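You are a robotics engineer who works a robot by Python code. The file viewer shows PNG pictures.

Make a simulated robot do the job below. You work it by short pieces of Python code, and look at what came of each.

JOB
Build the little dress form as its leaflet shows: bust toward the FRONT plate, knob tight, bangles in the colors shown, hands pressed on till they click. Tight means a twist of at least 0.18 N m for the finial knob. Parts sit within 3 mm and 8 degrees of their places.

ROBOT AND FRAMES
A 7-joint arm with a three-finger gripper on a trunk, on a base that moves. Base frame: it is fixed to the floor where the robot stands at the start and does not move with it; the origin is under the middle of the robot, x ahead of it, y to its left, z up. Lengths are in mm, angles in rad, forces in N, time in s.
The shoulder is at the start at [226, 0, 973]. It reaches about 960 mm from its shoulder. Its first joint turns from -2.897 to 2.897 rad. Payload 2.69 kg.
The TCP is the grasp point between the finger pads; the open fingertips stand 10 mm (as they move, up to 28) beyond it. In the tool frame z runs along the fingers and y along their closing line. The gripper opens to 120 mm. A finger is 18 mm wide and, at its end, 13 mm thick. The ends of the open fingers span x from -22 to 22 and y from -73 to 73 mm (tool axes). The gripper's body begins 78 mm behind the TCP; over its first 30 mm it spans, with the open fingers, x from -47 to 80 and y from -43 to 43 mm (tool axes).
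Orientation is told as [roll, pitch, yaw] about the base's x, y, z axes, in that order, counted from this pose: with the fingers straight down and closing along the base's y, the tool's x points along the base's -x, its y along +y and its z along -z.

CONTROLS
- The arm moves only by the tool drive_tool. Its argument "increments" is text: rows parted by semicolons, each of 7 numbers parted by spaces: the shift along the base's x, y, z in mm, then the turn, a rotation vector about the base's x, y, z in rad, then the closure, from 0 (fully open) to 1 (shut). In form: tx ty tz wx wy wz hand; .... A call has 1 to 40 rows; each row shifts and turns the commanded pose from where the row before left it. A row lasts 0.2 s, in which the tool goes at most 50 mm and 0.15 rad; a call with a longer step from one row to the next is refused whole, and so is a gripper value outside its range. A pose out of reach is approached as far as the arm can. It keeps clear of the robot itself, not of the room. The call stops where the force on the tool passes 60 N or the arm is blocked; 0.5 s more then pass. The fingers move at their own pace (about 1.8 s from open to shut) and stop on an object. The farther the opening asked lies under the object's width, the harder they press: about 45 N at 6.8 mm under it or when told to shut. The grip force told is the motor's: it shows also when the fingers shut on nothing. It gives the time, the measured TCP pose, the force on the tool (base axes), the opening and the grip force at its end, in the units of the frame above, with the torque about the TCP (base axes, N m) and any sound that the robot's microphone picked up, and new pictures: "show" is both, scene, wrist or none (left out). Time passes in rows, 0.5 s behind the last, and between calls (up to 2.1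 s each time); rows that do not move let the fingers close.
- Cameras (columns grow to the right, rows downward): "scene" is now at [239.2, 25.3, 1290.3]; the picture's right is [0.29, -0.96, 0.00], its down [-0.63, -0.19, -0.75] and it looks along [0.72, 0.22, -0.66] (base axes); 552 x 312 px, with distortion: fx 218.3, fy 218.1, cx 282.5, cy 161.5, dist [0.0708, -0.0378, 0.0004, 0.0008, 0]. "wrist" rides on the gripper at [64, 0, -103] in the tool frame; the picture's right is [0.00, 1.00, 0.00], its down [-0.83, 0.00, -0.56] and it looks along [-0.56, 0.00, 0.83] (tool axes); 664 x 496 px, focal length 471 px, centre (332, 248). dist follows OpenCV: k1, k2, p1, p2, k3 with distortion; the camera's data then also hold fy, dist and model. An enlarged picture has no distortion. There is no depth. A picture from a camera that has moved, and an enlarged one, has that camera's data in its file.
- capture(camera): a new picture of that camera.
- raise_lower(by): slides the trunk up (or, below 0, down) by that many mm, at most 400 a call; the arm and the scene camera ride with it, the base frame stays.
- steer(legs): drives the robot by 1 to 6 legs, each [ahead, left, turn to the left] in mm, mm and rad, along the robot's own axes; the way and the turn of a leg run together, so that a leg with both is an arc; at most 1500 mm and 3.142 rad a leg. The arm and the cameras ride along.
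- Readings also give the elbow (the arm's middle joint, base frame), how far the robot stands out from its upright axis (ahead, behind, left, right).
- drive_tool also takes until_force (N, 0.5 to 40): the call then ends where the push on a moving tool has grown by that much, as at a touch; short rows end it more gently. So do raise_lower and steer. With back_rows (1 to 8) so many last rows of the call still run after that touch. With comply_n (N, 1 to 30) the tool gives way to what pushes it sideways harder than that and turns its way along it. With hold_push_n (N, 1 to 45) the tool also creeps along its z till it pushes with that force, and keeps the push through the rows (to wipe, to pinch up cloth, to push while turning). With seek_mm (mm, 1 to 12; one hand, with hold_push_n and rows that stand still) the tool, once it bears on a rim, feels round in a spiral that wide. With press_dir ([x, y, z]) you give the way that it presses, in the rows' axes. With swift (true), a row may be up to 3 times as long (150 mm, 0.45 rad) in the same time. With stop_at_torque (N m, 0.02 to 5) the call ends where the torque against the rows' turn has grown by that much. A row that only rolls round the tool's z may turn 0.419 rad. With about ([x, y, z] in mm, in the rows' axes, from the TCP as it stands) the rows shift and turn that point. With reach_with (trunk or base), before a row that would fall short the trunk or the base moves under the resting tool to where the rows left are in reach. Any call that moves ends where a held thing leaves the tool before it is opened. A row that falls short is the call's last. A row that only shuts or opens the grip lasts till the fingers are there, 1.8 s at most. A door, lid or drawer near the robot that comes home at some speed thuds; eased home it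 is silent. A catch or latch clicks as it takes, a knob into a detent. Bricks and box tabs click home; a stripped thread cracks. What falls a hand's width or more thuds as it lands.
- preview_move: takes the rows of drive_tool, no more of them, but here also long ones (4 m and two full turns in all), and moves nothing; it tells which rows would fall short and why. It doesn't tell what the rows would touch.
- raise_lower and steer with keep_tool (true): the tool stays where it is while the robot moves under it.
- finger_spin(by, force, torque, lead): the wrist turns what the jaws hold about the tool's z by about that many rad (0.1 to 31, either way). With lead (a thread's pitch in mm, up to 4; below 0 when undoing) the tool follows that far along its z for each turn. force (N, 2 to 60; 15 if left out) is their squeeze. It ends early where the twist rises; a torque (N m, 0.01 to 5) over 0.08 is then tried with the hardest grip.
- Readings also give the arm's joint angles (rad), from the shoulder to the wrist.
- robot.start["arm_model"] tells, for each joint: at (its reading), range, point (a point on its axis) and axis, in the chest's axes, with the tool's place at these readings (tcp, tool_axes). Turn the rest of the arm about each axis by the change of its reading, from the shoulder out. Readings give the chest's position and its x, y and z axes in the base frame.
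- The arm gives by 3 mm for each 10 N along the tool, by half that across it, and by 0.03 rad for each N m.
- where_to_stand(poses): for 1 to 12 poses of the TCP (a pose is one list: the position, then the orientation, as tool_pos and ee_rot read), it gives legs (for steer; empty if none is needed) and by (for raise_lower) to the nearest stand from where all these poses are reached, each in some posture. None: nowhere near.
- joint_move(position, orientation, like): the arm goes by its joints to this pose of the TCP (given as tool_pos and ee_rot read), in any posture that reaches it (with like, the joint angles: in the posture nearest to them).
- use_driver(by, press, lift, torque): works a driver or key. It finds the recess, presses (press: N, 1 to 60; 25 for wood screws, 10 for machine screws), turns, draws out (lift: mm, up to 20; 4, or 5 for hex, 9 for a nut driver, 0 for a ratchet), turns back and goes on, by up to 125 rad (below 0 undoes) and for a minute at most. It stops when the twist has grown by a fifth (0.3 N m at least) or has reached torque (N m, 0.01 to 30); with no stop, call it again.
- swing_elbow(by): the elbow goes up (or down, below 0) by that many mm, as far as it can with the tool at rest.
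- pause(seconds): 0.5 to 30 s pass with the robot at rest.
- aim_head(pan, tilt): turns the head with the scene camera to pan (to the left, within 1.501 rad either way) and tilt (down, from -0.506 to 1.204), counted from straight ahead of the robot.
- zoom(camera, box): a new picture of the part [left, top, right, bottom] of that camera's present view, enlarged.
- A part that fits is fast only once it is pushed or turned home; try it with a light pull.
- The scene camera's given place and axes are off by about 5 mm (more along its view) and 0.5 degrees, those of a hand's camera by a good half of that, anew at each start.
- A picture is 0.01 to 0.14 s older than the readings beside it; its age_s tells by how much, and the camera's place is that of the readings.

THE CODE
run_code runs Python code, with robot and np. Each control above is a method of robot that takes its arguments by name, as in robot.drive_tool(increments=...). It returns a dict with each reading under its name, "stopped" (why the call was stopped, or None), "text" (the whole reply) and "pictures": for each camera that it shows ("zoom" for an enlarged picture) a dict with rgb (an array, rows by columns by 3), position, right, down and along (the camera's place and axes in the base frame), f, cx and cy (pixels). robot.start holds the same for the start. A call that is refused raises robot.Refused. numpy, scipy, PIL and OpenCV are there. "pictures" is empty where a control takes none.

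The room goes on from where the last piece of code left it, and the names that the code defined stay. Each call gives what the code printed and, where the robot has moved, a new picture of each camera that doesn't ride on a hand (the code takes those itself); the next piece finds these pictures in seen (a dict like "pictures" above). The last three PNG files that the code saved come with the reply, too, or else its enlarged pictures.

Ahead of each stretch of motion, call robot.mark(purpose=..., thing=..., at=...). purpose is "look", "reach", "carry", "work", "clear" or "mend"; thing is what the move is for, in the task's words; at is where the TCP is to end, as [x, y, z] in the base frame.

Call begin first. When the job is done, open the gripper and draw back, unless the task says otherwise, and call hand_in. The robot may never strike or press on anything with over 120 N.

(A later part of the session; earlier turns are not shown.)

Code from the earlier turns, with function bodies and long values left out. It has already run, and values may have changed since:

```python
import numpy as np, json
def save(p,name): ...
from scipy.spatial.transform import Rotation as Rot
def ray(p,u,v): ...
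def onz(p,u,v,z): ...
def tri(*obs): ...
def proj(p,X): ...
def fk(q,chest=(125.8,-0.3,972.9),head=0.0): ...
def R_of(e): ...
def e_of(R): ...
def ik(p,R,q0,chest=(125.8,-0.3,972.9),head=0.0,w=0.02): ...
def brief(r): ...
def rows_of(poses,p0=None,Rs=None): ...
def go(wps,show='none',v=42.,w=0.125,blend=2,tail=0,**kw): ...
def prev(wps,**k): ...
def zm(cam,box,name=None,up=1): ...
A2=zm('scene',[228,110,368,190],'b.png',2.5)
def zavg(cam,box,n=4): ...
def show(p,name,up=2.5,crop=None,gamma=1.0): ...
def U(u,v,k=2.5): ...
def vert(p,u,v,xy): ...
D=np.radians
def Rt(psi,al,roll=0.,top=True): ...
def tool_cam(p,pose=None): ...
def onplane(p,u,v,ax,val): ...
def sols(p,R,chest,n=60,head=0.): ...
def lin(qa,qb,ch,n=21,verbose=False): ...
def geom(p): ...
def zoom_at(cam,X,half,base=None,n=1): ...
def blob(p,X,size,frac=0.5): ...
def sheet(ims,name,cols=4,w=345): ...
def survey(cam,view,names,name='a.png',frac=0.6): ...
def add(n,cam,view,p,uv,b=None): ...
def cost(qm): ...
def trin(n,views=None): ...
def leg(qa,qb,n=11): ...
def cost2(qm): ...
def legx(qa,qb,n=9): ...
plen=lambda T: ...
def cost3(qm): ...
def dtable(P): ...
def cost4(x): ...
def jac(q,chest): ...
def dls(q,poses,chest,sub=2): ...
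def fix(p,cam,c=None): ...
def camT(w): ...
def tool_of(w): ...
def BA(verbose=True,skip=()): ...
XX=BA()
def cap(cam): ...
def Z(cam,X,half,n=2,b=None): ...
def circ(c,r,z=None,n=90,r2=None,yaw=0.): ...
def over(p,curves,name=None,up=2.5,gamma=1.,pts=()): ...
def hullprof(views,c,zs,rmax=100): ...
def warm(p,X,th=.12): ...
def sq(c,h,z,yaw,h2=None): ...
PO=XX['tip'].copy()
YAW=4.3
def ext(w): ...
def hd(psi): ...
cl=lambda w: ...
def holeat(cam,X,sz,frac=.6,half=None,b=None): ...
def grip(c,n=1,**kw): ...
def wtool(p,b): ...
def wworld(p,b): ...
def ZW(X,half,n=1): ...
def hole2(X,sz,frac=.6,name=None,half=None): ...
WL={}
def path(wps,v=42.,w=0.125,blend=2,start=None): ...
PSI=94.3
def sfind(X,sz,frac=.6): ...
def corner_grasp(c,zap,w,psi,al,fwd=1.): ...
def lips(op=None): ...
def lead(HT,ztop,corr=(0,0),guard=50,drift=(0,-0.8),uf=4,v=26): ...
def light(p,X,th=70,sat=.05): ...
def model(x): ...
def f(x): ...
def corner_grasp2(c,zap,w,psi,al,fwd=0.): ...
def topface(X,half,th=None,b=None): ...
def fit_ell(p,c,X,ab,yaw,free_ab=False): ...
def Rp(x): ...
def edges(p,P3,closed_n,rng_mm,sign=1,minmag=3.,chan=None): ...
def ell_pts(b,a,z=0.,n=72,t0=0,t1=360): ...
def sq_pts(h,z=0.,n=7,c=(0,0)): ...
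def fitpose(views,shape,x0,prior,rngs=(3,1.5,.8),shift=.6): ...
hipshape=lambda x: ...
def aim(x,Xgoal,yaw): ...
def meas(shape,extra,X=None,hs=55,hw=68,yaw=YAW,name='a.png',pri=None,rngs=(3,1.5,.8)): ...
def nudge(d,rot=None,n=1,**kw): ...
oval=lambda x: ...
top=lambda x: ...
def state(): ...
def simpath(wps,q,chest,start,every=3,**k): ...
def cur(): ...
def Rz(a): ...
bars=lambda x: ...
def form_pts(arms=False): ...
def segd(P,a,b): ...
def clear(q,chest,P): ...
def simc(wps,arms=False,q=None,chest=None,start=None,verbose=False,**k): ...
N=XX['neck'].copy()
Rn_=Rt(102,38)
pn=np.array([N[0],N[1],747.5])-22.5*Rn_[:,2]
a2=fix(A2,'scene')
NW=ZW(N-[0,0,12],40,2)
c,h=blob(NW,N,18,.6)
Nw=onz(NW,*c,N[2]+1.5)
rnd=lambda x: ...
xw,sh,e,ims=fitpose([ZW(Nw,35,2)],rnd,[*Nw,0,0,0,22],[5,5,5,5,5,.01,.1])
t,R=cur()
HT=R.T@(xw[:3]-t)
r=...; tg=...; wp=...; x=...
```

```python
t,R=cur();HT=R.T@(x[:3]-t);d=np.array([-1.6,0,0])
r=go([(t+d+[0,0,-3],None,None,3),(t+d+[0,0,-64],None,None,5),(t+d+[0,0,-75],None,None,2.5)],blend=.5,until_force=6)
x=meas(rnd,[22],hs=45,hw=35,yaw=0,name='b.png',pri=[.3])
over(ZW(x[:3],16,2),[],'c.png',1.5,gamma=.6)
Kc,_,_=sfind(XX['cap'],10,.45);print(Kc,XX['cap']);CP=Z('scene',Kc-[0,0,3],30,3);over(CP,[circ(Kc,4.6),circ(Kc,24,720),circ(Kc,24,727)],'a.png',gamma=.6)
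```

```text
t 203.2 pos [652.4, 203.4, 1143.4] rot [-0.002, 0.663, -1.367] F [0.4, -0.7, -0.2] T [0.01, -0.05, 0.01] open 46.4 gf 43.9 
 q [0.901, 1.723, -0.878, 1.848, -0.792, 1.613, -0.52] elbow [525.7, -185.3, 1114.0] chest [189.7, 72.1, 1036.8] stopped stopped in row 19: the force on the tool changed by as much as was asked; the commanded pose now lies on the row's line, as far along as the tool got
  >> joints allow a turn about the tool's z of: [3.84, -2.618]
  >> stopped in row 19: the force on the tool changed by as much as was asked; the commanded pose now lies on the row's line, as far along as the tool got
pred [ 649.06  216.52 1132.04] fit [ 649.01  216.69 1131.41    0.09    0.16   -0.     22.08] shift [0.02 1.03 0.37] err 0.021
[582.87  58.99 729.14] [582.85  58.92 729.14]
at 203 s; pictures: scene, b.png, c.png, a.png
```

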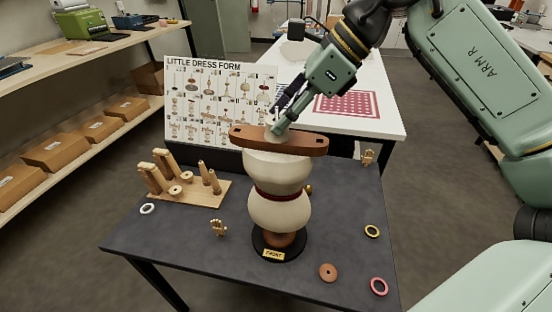

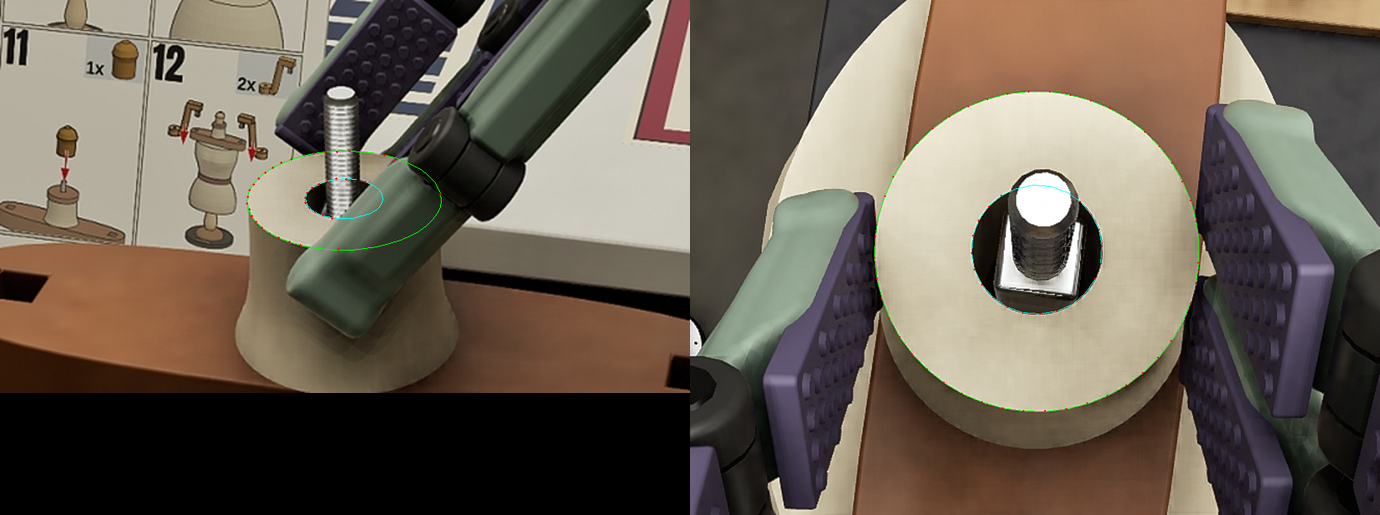

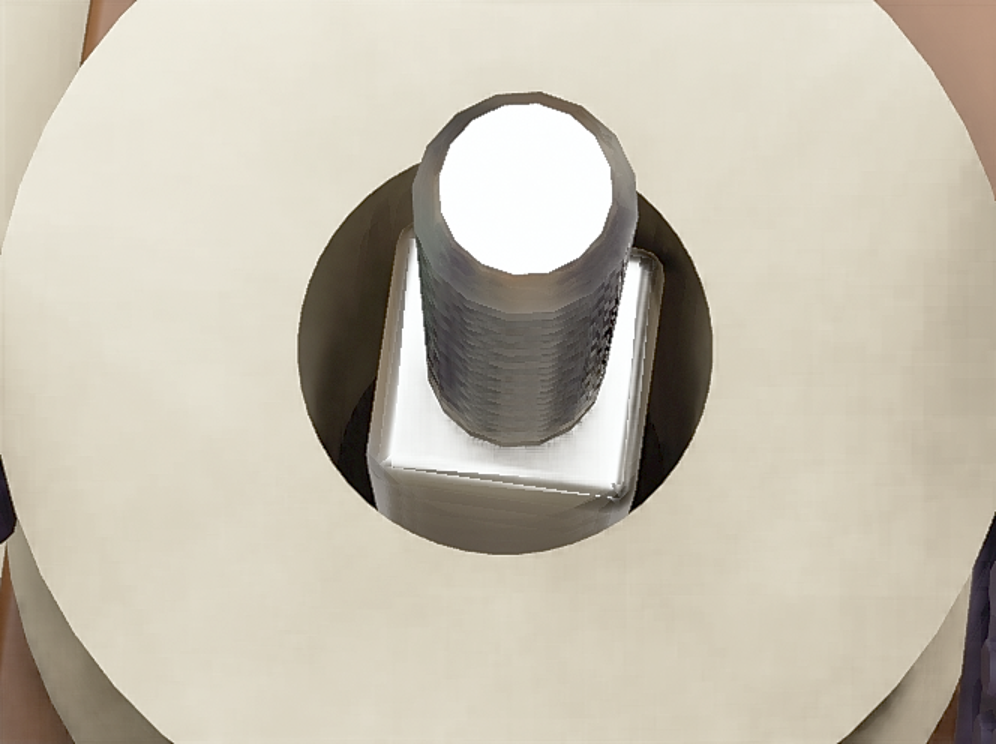

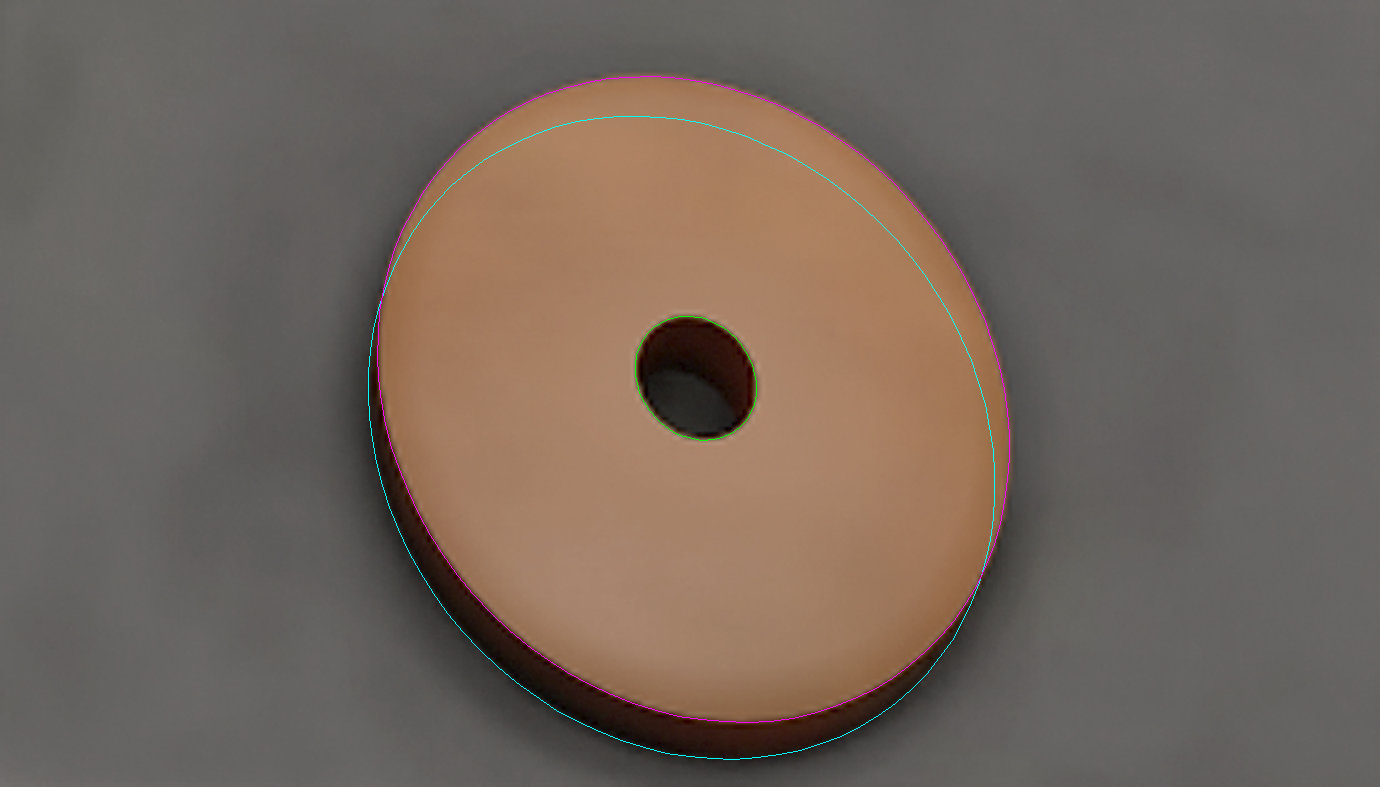

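```python
t,R=cur();Rk=Rt(0,0);pk=np.array([Kc[0],Kc[1],720+1.0+27.8+1.2])+.7*Rk[:,1]
wp=[(t-30*hd(102)+[0,0,30],None,None,18),(t-110*hd(102)+[-15,0,25],Rt(80,28),None,30),([600,25,1030],Rt(40,10),cl(62),40),([588,45,860],Rk,None,42),(pk+[0,0,28],Rk,None,32)]
q1,e1=simc(wp+[(pk,Rk,None)],verbose=True);prev(wp+[(pk,Rk,None)])
for z in(1180,1185,1190,1195):
  for a in(0,2,4):
    Rtop=Rot.from_rotvec(D(a)*hd(60-90)).as_matrix()@Rk
    ws=[(t+[0,-60,50],R,0),([PO[0],PO[1],z],Rtop,0)]
    print(z,a,np.round(Rtop[:,2],2),robot.preview_move(increments=rows_of(ws))['text'][:110])
```

```text
rows 23 min clearance {'upper': 227, 'fore': 35, 'wrist': 34, 'cam': 29} max ik err 0.2 end q [ 1.2   1.9  -1.88  2.49 -1.61  1.12  1.24] elbow [ 445. -237. 1143.]
[ 653.  200. 1147.] [ 0.9   1.73 -0.87  1.84 -0.79  1.62 -0.52] [ 529. -187. 1116.] {'upper': 227, 'fore': 159, 'wrist': 47, 'cam': 85}
[ 659.  159. 1172.] [ 0.97  1.77 -0.83  1.77 -0.76  1.7  -0.51] [ 509. -199. 1132.] {'upper': 236, 'fore': 197, 'wrist': 94, 'cam': 119}
[ 656.   95. 1159.] [ 1.17  1.83 -0.82  1.86 -0.83  1.72 -0.33] [ 447. -232. 1153.] {'upper': 251, 'fore': 234, 'wrist': 129, 'cam': 130}
[ 629.   58. 1095.] [ 1.37  1.85 -0.88  2.09 -0.89  1.66 -0.06] [ 385. -255. 1157.] {'upper': 253, 'fore': 205, 'wrist': 94, 'cam': 104}
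[ 602.   29. 1026.] [ 1.51  1.89 -0.99  2.28 -0.97  1.59  0.24] [ 338. -261. 1169.] {'upper': 253, 'fore': 157, 'wrist': 72, 'cam': 52}
[594.  36. 939.] [ 1.5   1.96 -1.23  2.42 -1.1   1.42  0.65] [ 346. -253. 1186.] {'upper': 253, 'fore': 83, 'wrist': 49, 'cam': 32}
[587.  47. 850.] [ 1.36  2.   -1.54  2.48 -1.27  1.25  1.05] [ 391. -240. 1189.] {'upper': 253, 'fore': 36, 'wrist': 36, 'cam': 80}
[583.  58. 761.] [ 1.22  1.92 -1.85  2.49 -1.57  1.13  1.23] [ 440. -237. 1150.] {'upper': 252, 'fore': 44, 'wrist': 34, 'cam': 45}
23 every row is in reach
1180 0 [ 0.  0. -1.] every row is in reach
1180 2 [ 0.02  0.03 -1.  ] every row is in reach
1180 4 [ 0.03  0.06 -1.  ] every row is in reach
1185 0 [ 0.  0. -1.] every row is in reach
1185 2 [ 0.02  0.03 -1.  ] every row is in reach
1185 4 [ 0.03  0.06 -1.  ] every row is in reach
1190 0 [ 0.  0. -1.] every row is in reach
1190 2 [ 0.02  0.03 -1.  ] every row is in reach
1190 4 [ 0.03  0.06 -1.  ] every row is in reach
1195 0 [ 0.  0. -1.] every row is in reach
1195 2 [ 0.02  0.03 -1.  ] every row is in reach
1195 4 [ 0.03  0.06 -1.  ] every row is in reach
at 203 s; pictures: scene
```

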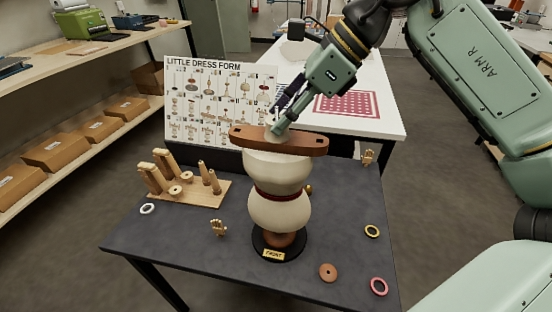

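```python
robot.mark(purpose='clear',thing='neck (step 9)',at=(t-110*hd(102)+[-15,0,25]).tolist())
r=grip(cl(66))
robot.mark(purpose='reach',thing='neck cap (step 10)',at=pk.tolist())
wp=[(t-30*hd(102)+[0,0,30],None,None,18),(t-115*hd(102)+[-15,0,25],Rt(80,28),None,30),([600,12,1030],Rt(35,10),cl(60),40),([588,35,860],Rk,None,42),(pk+[0,0,24],Rk,None,32)]
r=go(wp)
def wfind(X,sz,frac=.5,dz=0.8):
    p=ZW(X,sz*1.6,1);c,h=blob(p,X,sz,frac);return onz(p,*c,X[2]+dz)-[0,0,dz]
P,res,_,_=hole2(Kc,10,.45);print(P,res,wfind(Kc,10,dz=0),Kc)
t,R=cur();sheet([over(Z('scene',t+[0,0,-30],50),[circ(Kc,4.6)],up=1.5,pts=lips()),over(ZW(t+[0,0,-35],45),[circ(Kc,4.6),circ(Kc,24,727)],up=1.5,pts=lips())],'a.png',2,690)
```

```text
t 204.5 pos [652.5, 204.7, 1145.4] rot [-0.002, 0.663, -1.367] F [0.4, 0.2, 0.7] T [0.0, 0.01, 0.0] open 66.1 gf 0.1 
 q [0.897, 1.726, -0.876, 1.845, -0.791, 1.613, -0.517] elbow [532.9, -185.0, 1114.9] chest [189.7, 72.2, 1036.8] stopped None
  >> mean force: [0.25, 0.08, -0.1]
  >> joints allow a turn about the tool's z of: [3.84, -2.618]
t 209.6 pos [583.6, 58.7, 775.8] rot [-0.005, -0.006, -3.137] F [-0.5, 0.2, -1.1] T [-0.06, -0.01, 0.01] open 60.0 gf 0.1 
 q [1.257, 1.829, -1.761, 2.489, -1.553, 1.248, 1.203] elbow [431.2, -249.2, 1121.5] chest [189.7, 72.1, 1037.0] stopped None
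  >> joints allow a turn about the tool's z of: [1.745, -4.189]
[582.28  59.37 730.56] [0.4, 0.4] [581.66  59.72 729.14] [582.87  58.99 729.14]
at 210 s; pictures: scene, a.png
```

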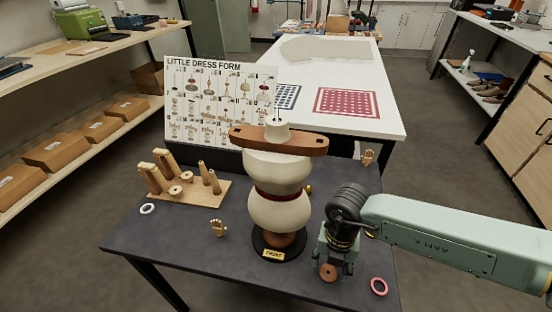

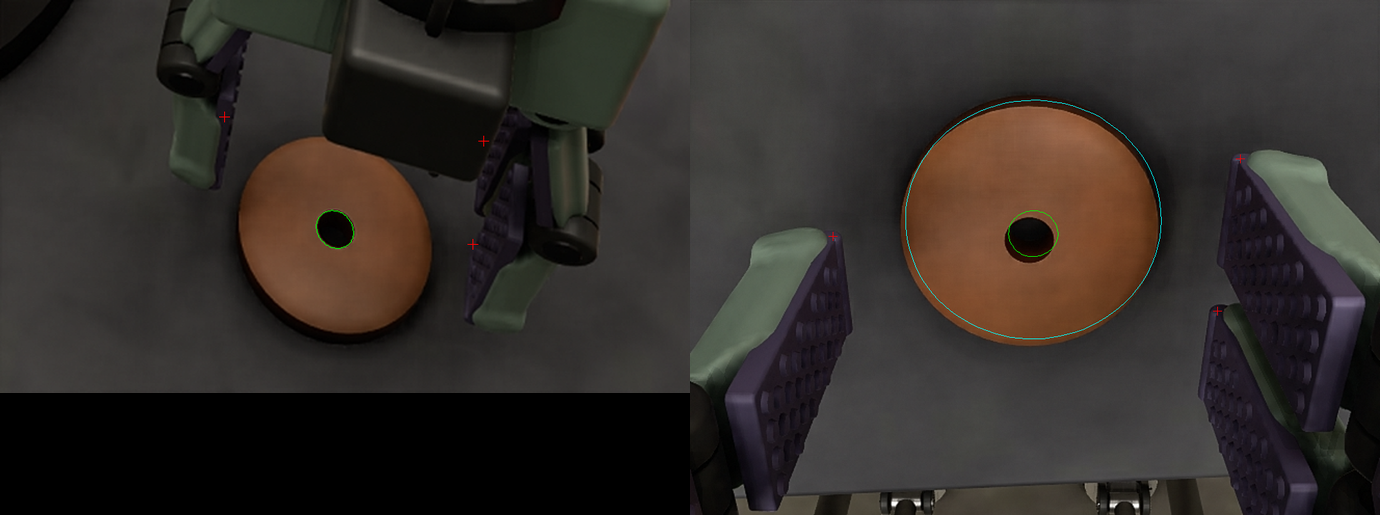

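```python
tg=pk+[-.6,.5,.2]
r=go([(tg+[0,0,7],Rk,None,10),(tg,Rk,None,4)],blend=1,until_force=4)
if not r['stopped']: r=grip(cl(40),2)
P,res,_,_=hole2(Kc,10,.45);t,R=cur();HT=R.T@(P-t);print(P,res,HT)
if 45<r['opening']<50:
    tg=np.array([PO[0],PO[1],1157+3.5+10])-R@HT
    Rl=Rot.from_rotvec(D(3)*hd(60-90)).as_matrix()@R
    wp=[(t+[0,-3,25],None,None,14),([586,30,900],None,None,40),([596,30,1120],None,None,42),([630,140,tg[2]+4],Rl,None,36),(tg+[-3,-18,3],Rl,None,24),(tg,R,None,12)]
    simc(wp);prev(wp)
    robot.mark(purpose='carry',thing='neck cap (step 10)',at=(tg-[0,0,30]).tolist())
    r=go(wp,blend=2)
    t,R=cur();X=t+R@HT;P,res,A_,B_=hole2(X,10,.45);print(X,P,res)
    over(Z('scene',X-[0,0,12],32),[circ(P,4.6),circ(P,24,P[2]-2.5),circ(P,24,P[2]-10),circ(PO,3.1)],'a.png')
    over(ZW(X,28),[circ(P,4.6),circ(P,24,P[2]-2.5),circ(PO,3.1)],'b.png',1.5,gamma=.7)
```

```text
t 211.3 pos [581.4, 57.9, 749.5] rot [0.001, 0.005, -3.136] F [0.7, 0.5, 0.2] T [0.01, 0.04, 0.0] open 60.0 gf 0.1 
 q [1.239, 1.799, -1.848, 2.491, -1.656, 1.222, 1.236] elbow [440.9, -248.4, 1111.8] chest [189.7, 72.1, 1037.0] stopped None
  >> joints allow a turn about the tool's z of: [1.745, -4.189]
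t 212.4 pos [582.1, 57.4, 750.5] rot [0.001, 0.006, 3.137] F [0.0, 0.2, -0.2] T [0.01, 0.02, 0.02] open 47.1 gf 39.5 
 q [1.239, 1.799, -1.845, 2.491, -1.653, 1.222, 1.243] elbow [436.6, -250.6, 1112.2] chest [189.7, 72.1, 1037.0] stopped None
  >> mean force: [-0.05, -0.3, 0.34]
  >> joints allow a turn about the tool's z of: [1.745, -4.189]
Traceback (most recent call last):
  File "code92", line 4, in <module>
    P,res,_,_=hole2(Kc,10,.45);t,R=cur();HT=R.T@(P-t);print(P,res,HT)
              ~~~~~^^^^^^^^^^^
  File "code34", line 21, in hole2
    P,res=tri((a,*ca),(b,*cb));return P,res,(a,ca,ha),(b,cb,hb)
              ^^^^^^^
TypeError: Value after * must be an iterable, not NoneType
at 212 s; pictures: scene, 893_zoom.png, 896_zoom.png
```

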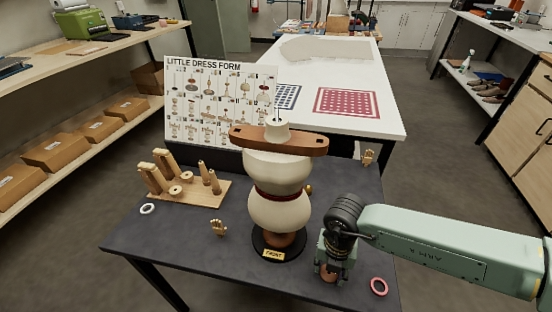

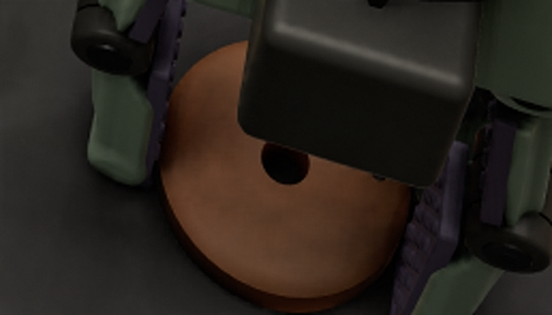

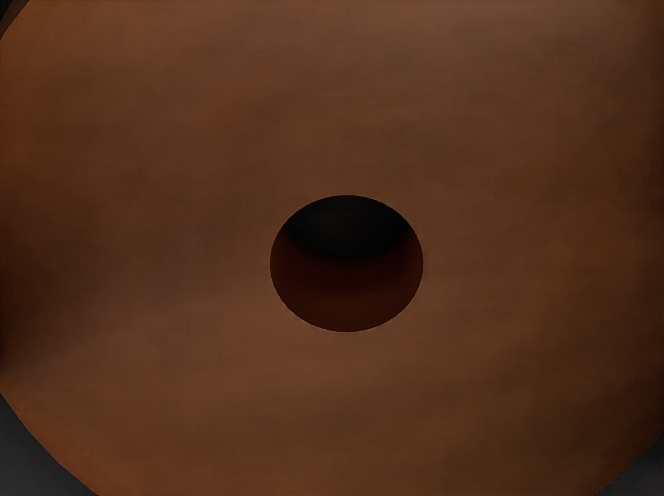

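```python
P=wfind(np.array([Kc[0],Kc[1],730.3]),10,.45,dz=0);t,R=cur();HT=R.T@(P-t);print(P,HT)
tg=np.array([PO[0],PO[1],1157+3.5+10])-R@HT
Rl=Rot.from_rotvec(D(3)*hd(60-90)).as_matrix()@R
wp=[(t+[0,-3,25],None,None,14),([586,30,900],None,None,40),([596,30,1120],None,None,42),([630,140,tg[2]+4],Rl,None,36),(tg+[-3,-18,3],Rl,None,24),(tg,R,None,12)]
simc(wp);prev(wp)
robot.mark(purpose='carry',thing='neck cap (step 10)',at=(tg-[0,0,30]).tolist())
r=go(wp,blend=2)
t,R=cur();X=t+R@HT;P,res,A_,B_=hole2(X,10,.45);print(X,P,res)
over(Z('scene',X-[0,0,12],32),[circ(P,4.6),circ(P,24,P[2]-2.5),circ(P,24,P[2]-10),circ(PO,3.1)],'a.png')
over(ZW(X,28),[circ(P,4.6),circ(P,24,P[2]-2.5),circ(PO,3.1)],'b.png',1.5,gamma=.7)
```

```text
[582.52  58.15 730.3 ] [ 0.31 -0.79 20.2 ]
rows 21 min clearance {'upper': 193, 'fore': 41, 'wrist': 35, 'cam': 46} max ik err 1.3 end q [ 0.66  2.16 -1.    1.62 -0.89  2.    1.3 ] elbow [ 537.  -82. 1252.]
21 every row is in reach
t 217.1 pos [650.5, 216.2, 1187.6] rot [-0.003, 0.006, 3.139] F [0.5, 0.3, -1.0] T [0.01, -0.02, -0.01] open 47.1 gf 43.5 
 q [0.668, 2.157, -1.002, 1.628, -0.888, 1.998, 1.297] elbow [535.8, -84.2, 1252.9] chest [188.0, 71.7, 1039.3] stopped None
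  >> joints allow a turn about the tool's z of: [1.571, -4.189]
[ 650.94  217.02 1167.4 ] [ 650.52  216.34 1167.53] [0.7, 0.7]
at 217 s; pictures: scene, a.png, b.png
```

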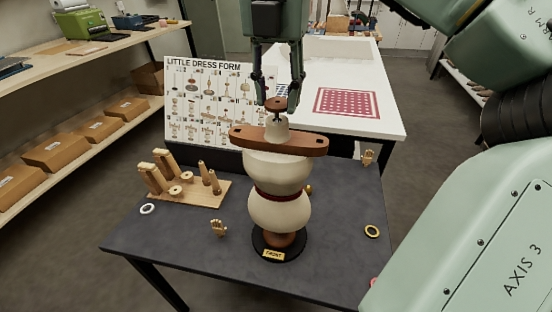

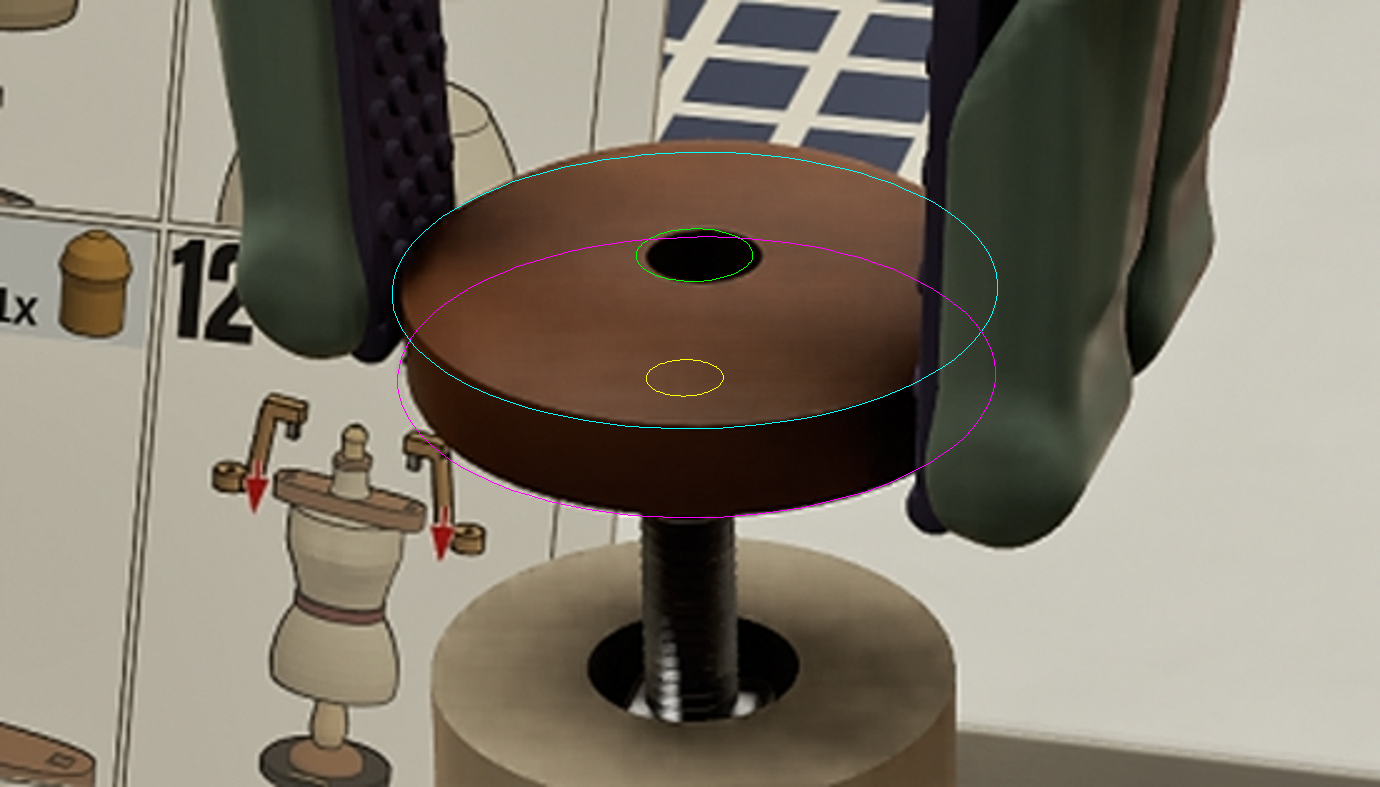

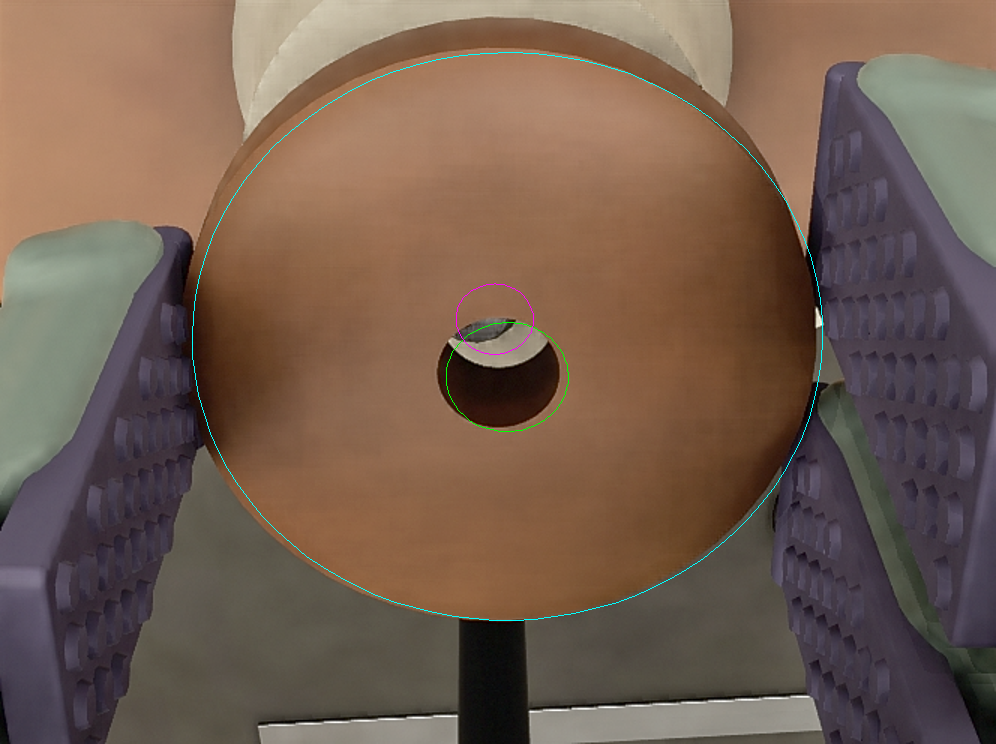

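```python
t,R=cur();d=np.array([0.6,1.7,0])
r=go([(t+d+[0,0,0],None,None,1.2),(t+d+[0,0,-8],None,None,2),(t+d+[0,0,-24],None,None,4),(t+d+[0,0,-34],None,None,2.5)],blend=.3,until_force=6)
t,R=cur();X=t+R@HT;print(X)
over(Z('scene',X-[0,0,5],32),[circ(PO,24,1130.5),circ(PO,24,1138),circ(PO,3.1)],'a.png')
over(ZW(X,28),[],'b.png',1.5,gamma=.7)
```

```text
t 220.3 pos [649.3, 219.1, 1162.4] rot [0.0, 0.002, 3.137] F [-0.1, 0.2, -1.2] T [-0.03, -0.01, -0.01] open 47.1 gf 43.7 
 q [0.677, 2.126, -1.028, 1.693, -0.901, 1.953, 1.312] elbow [540.8, -89.6, 1244.7] chest [187.9, 71.7, 1039.2] stopped stopped in row 14: the force on the tool changed by as much as was asked; the commanded pose now lies on the row's line, as far along as the tool got
  >> joints allow a turn about the tool's z of: [1.571, -4.363]
  >> stopped in row 14: the force on the tool changed by as much as was asked; the commanded pose now lies on the row's line, as far along as the tool got
[ 649.62  219.87 1142.2 ]
at 220 s; pictures: scene, a.png, b.png
```

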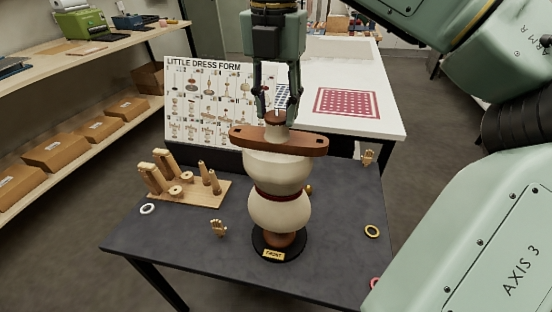

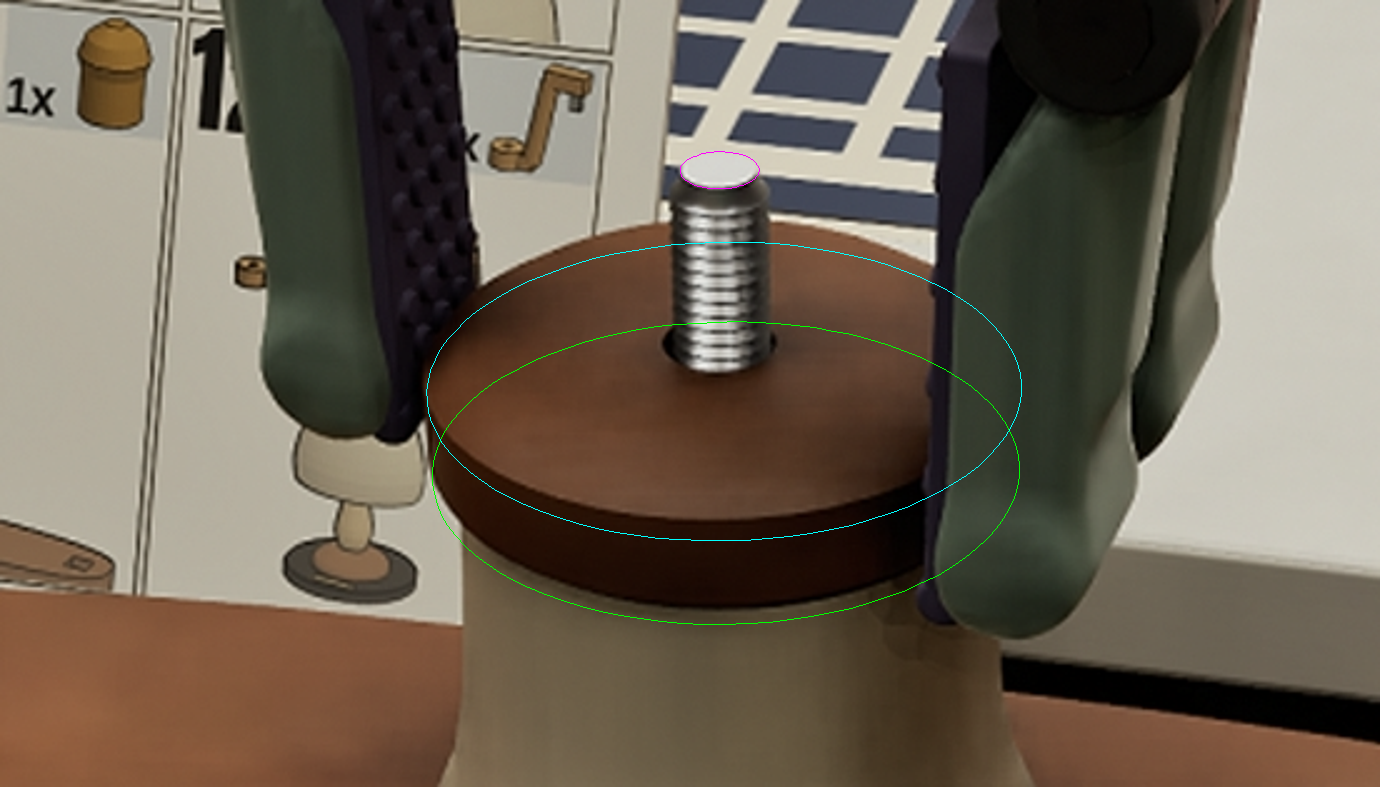

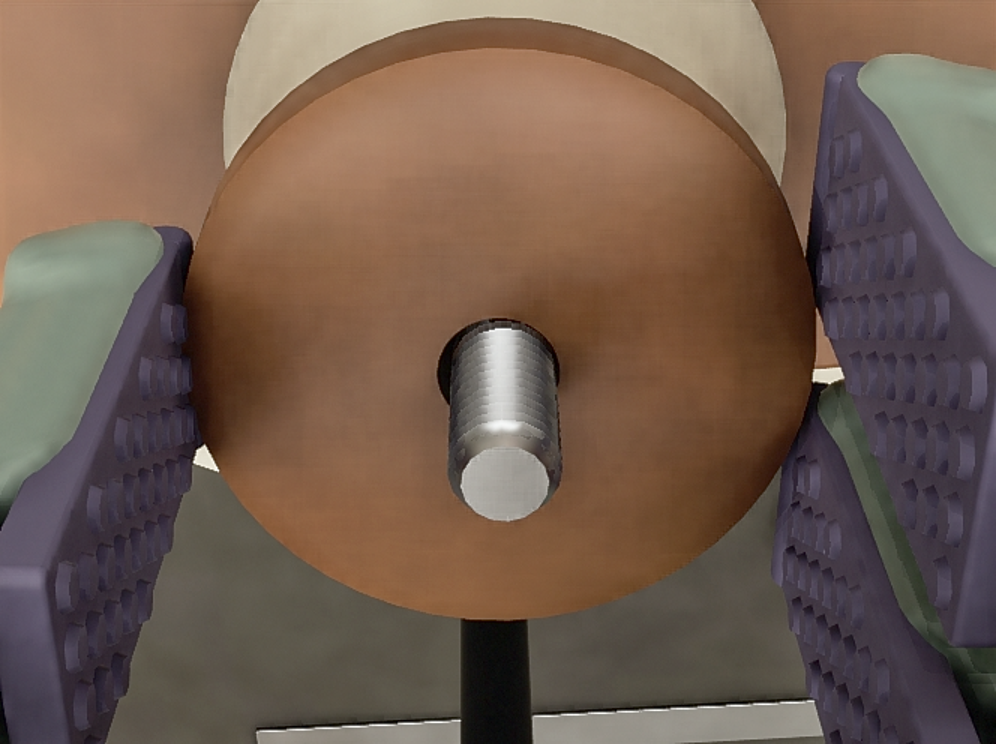

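```python
import inspect
print(cur(),state())
```

```text
(array([ 649.3,  219.1, 1162.4]), array([[ 1., -0.,  0.],
       [-0., -1., -0.],
       [ 0.,  0., -1.]])) (array([ 0.68,  2.13, -1.03,  1.69, -0.9 ,  1.95,  1.31]), array([ 187.9,   71.7, 1039.2]))
at 220 s; pictures: none, as the robot has not moved
```

```python
b=cap('scene');show(b,'s.png',2.5)
K1=Z('scene',[845,168,740],60,3);show(K1,'k.png',1.5)
w=cap('wrist');show(w,'w.png',1.5)
```

```text
at 220 s; pictures: s.png, k.png, w.png
```

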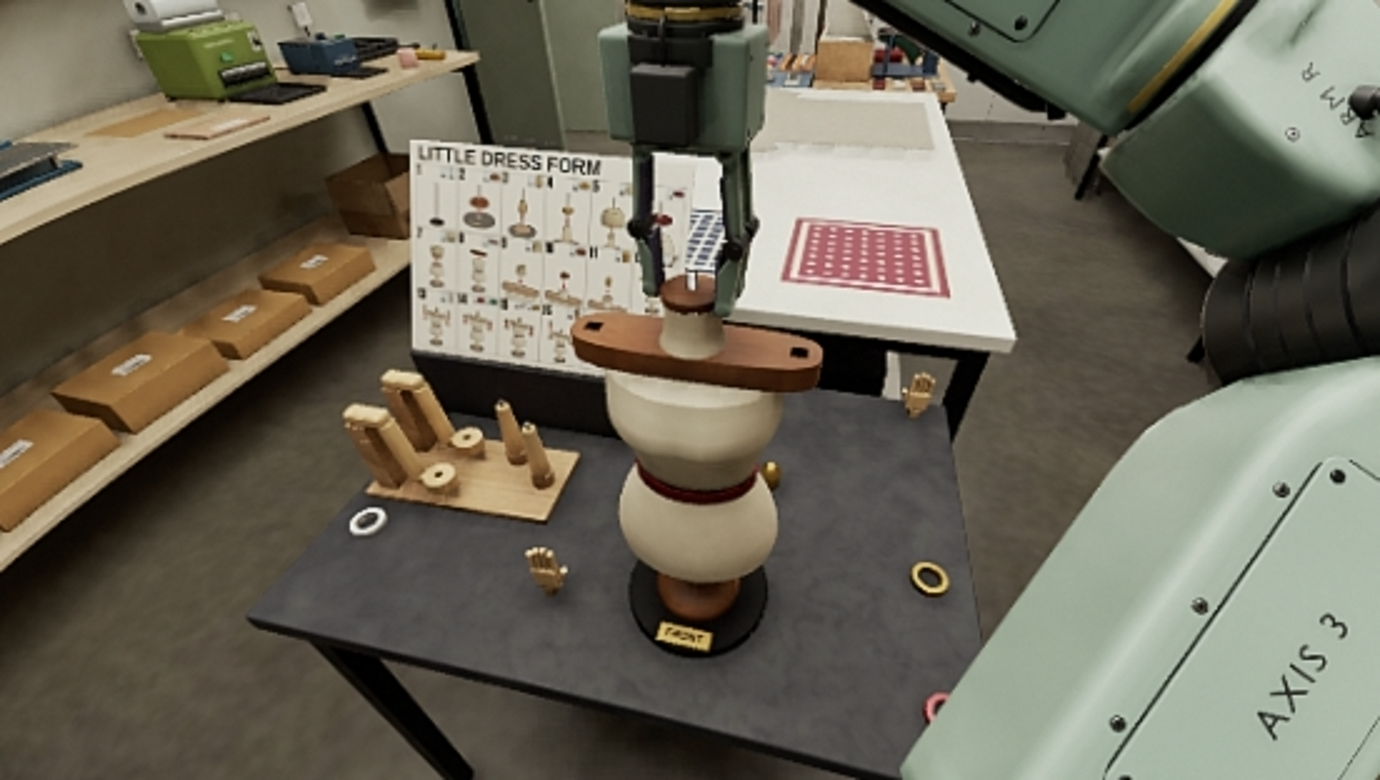

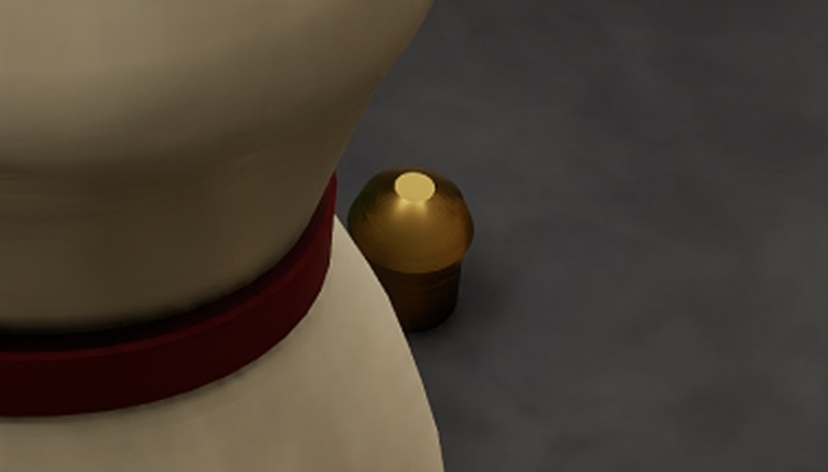

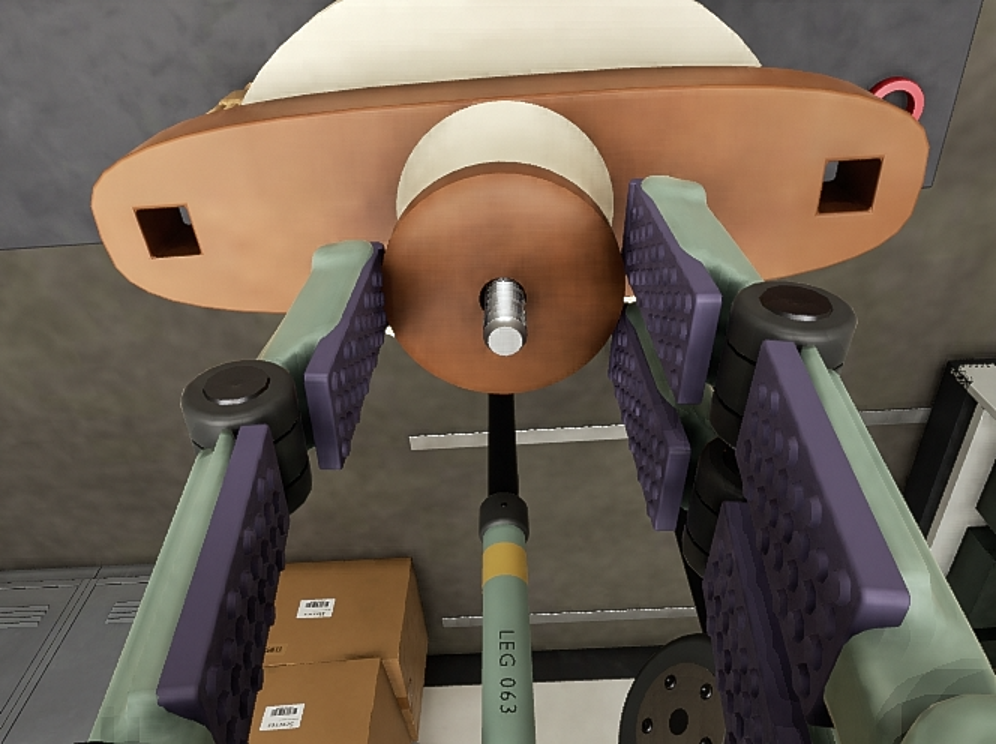

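```python
K2=Z('scene',[845,168,740],32,4)
print(K2['rgb'].shape,WL['knob']['rgb'].shape,WL['knob']['position'],K2['position'])
show(K2,'k.png',2,gamma=0.6);show(WL['knob'],'k2.png',1.5,gamma=0.7)
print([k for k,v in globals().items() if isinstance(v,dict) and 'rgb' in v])
```

```text
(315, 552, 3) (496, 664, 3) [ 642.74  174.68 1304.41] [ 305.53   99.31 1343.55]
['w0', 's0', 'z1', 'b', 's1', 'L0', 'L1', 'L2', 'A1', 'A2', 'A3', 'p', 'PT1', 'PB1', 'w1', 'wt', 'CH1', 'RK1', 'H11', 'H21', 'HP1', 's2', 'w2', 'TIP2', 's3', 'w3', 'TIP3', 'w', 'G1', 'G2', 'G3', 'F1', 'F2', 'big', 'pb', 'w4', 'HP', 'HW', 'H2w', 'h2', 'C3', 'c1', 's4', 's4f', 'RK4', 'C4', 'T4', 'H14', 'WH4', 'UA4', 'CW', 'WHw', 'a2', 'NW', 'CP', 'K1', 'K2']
at 220 s; pictures: k.png, k2.png
```

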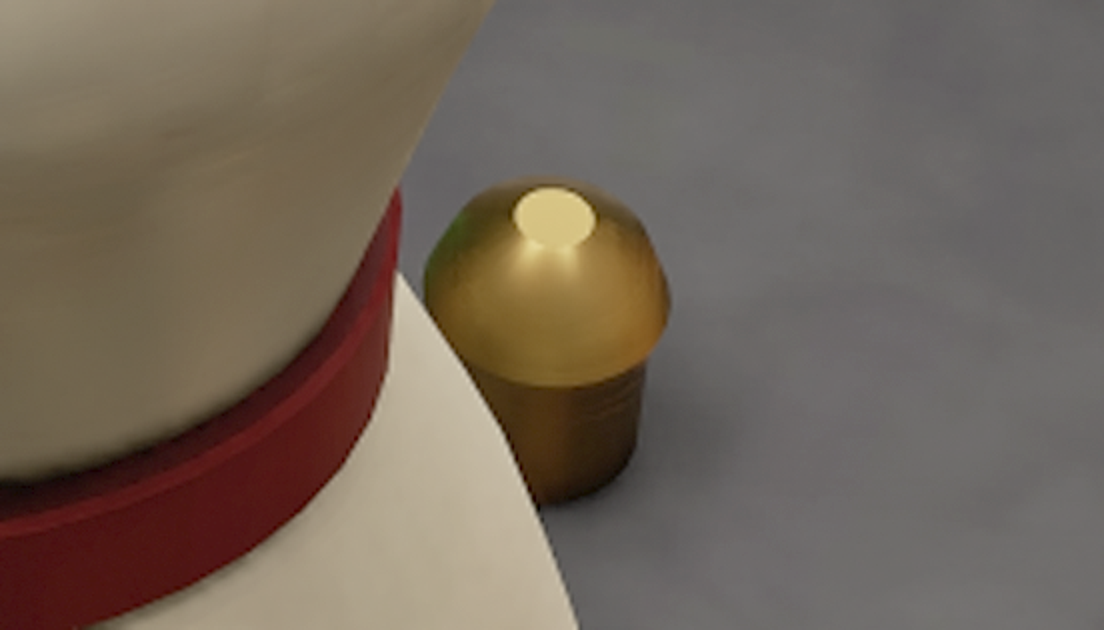

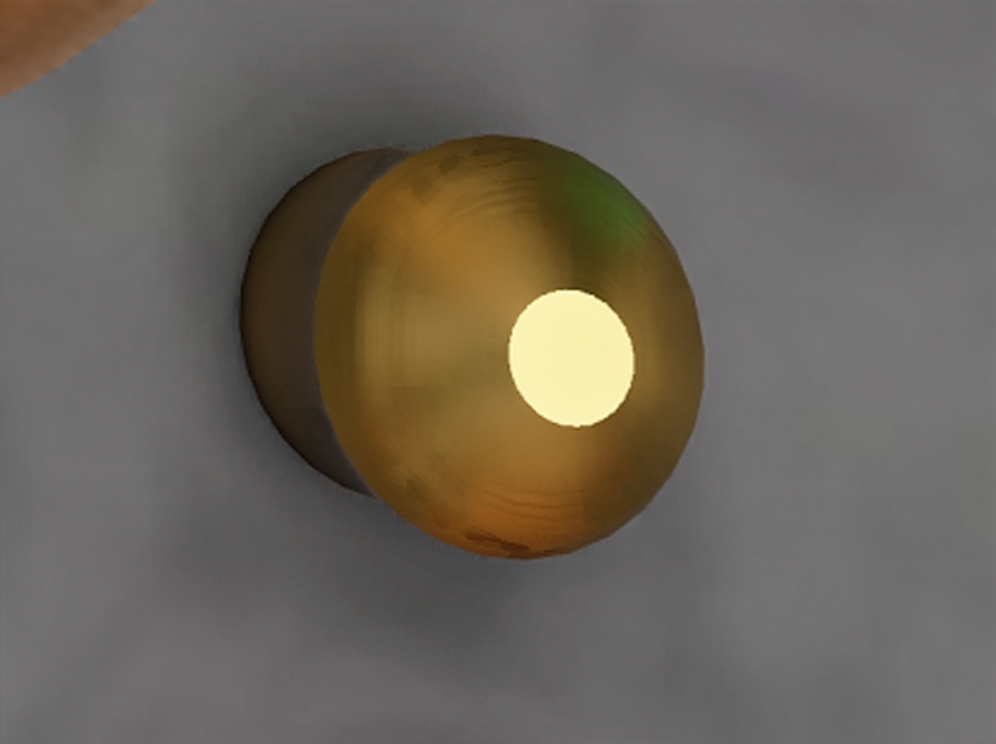

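```python
KT,e=tri((K2,554.5/2,217/2),(WL['knob'],572/1.5,358/1.5));print(KT,e)
def knobc(c,H=42):
    return [circ(c,5,720+H),circ(c,15.5,720+H-16),circ(c,13,720),circ(c,13,720+22)]
over(K2,knobc(KT,KT[2]-720),'k.png',2,0.6);over(WL['knob'],knobc(KT,KT[2]-720),'k2.png',1.5,0.7)
```

```text
[844.34 169.62 758.44] [0.6, 0.6]
at 220 s; pictures: k.png, k2.png
```

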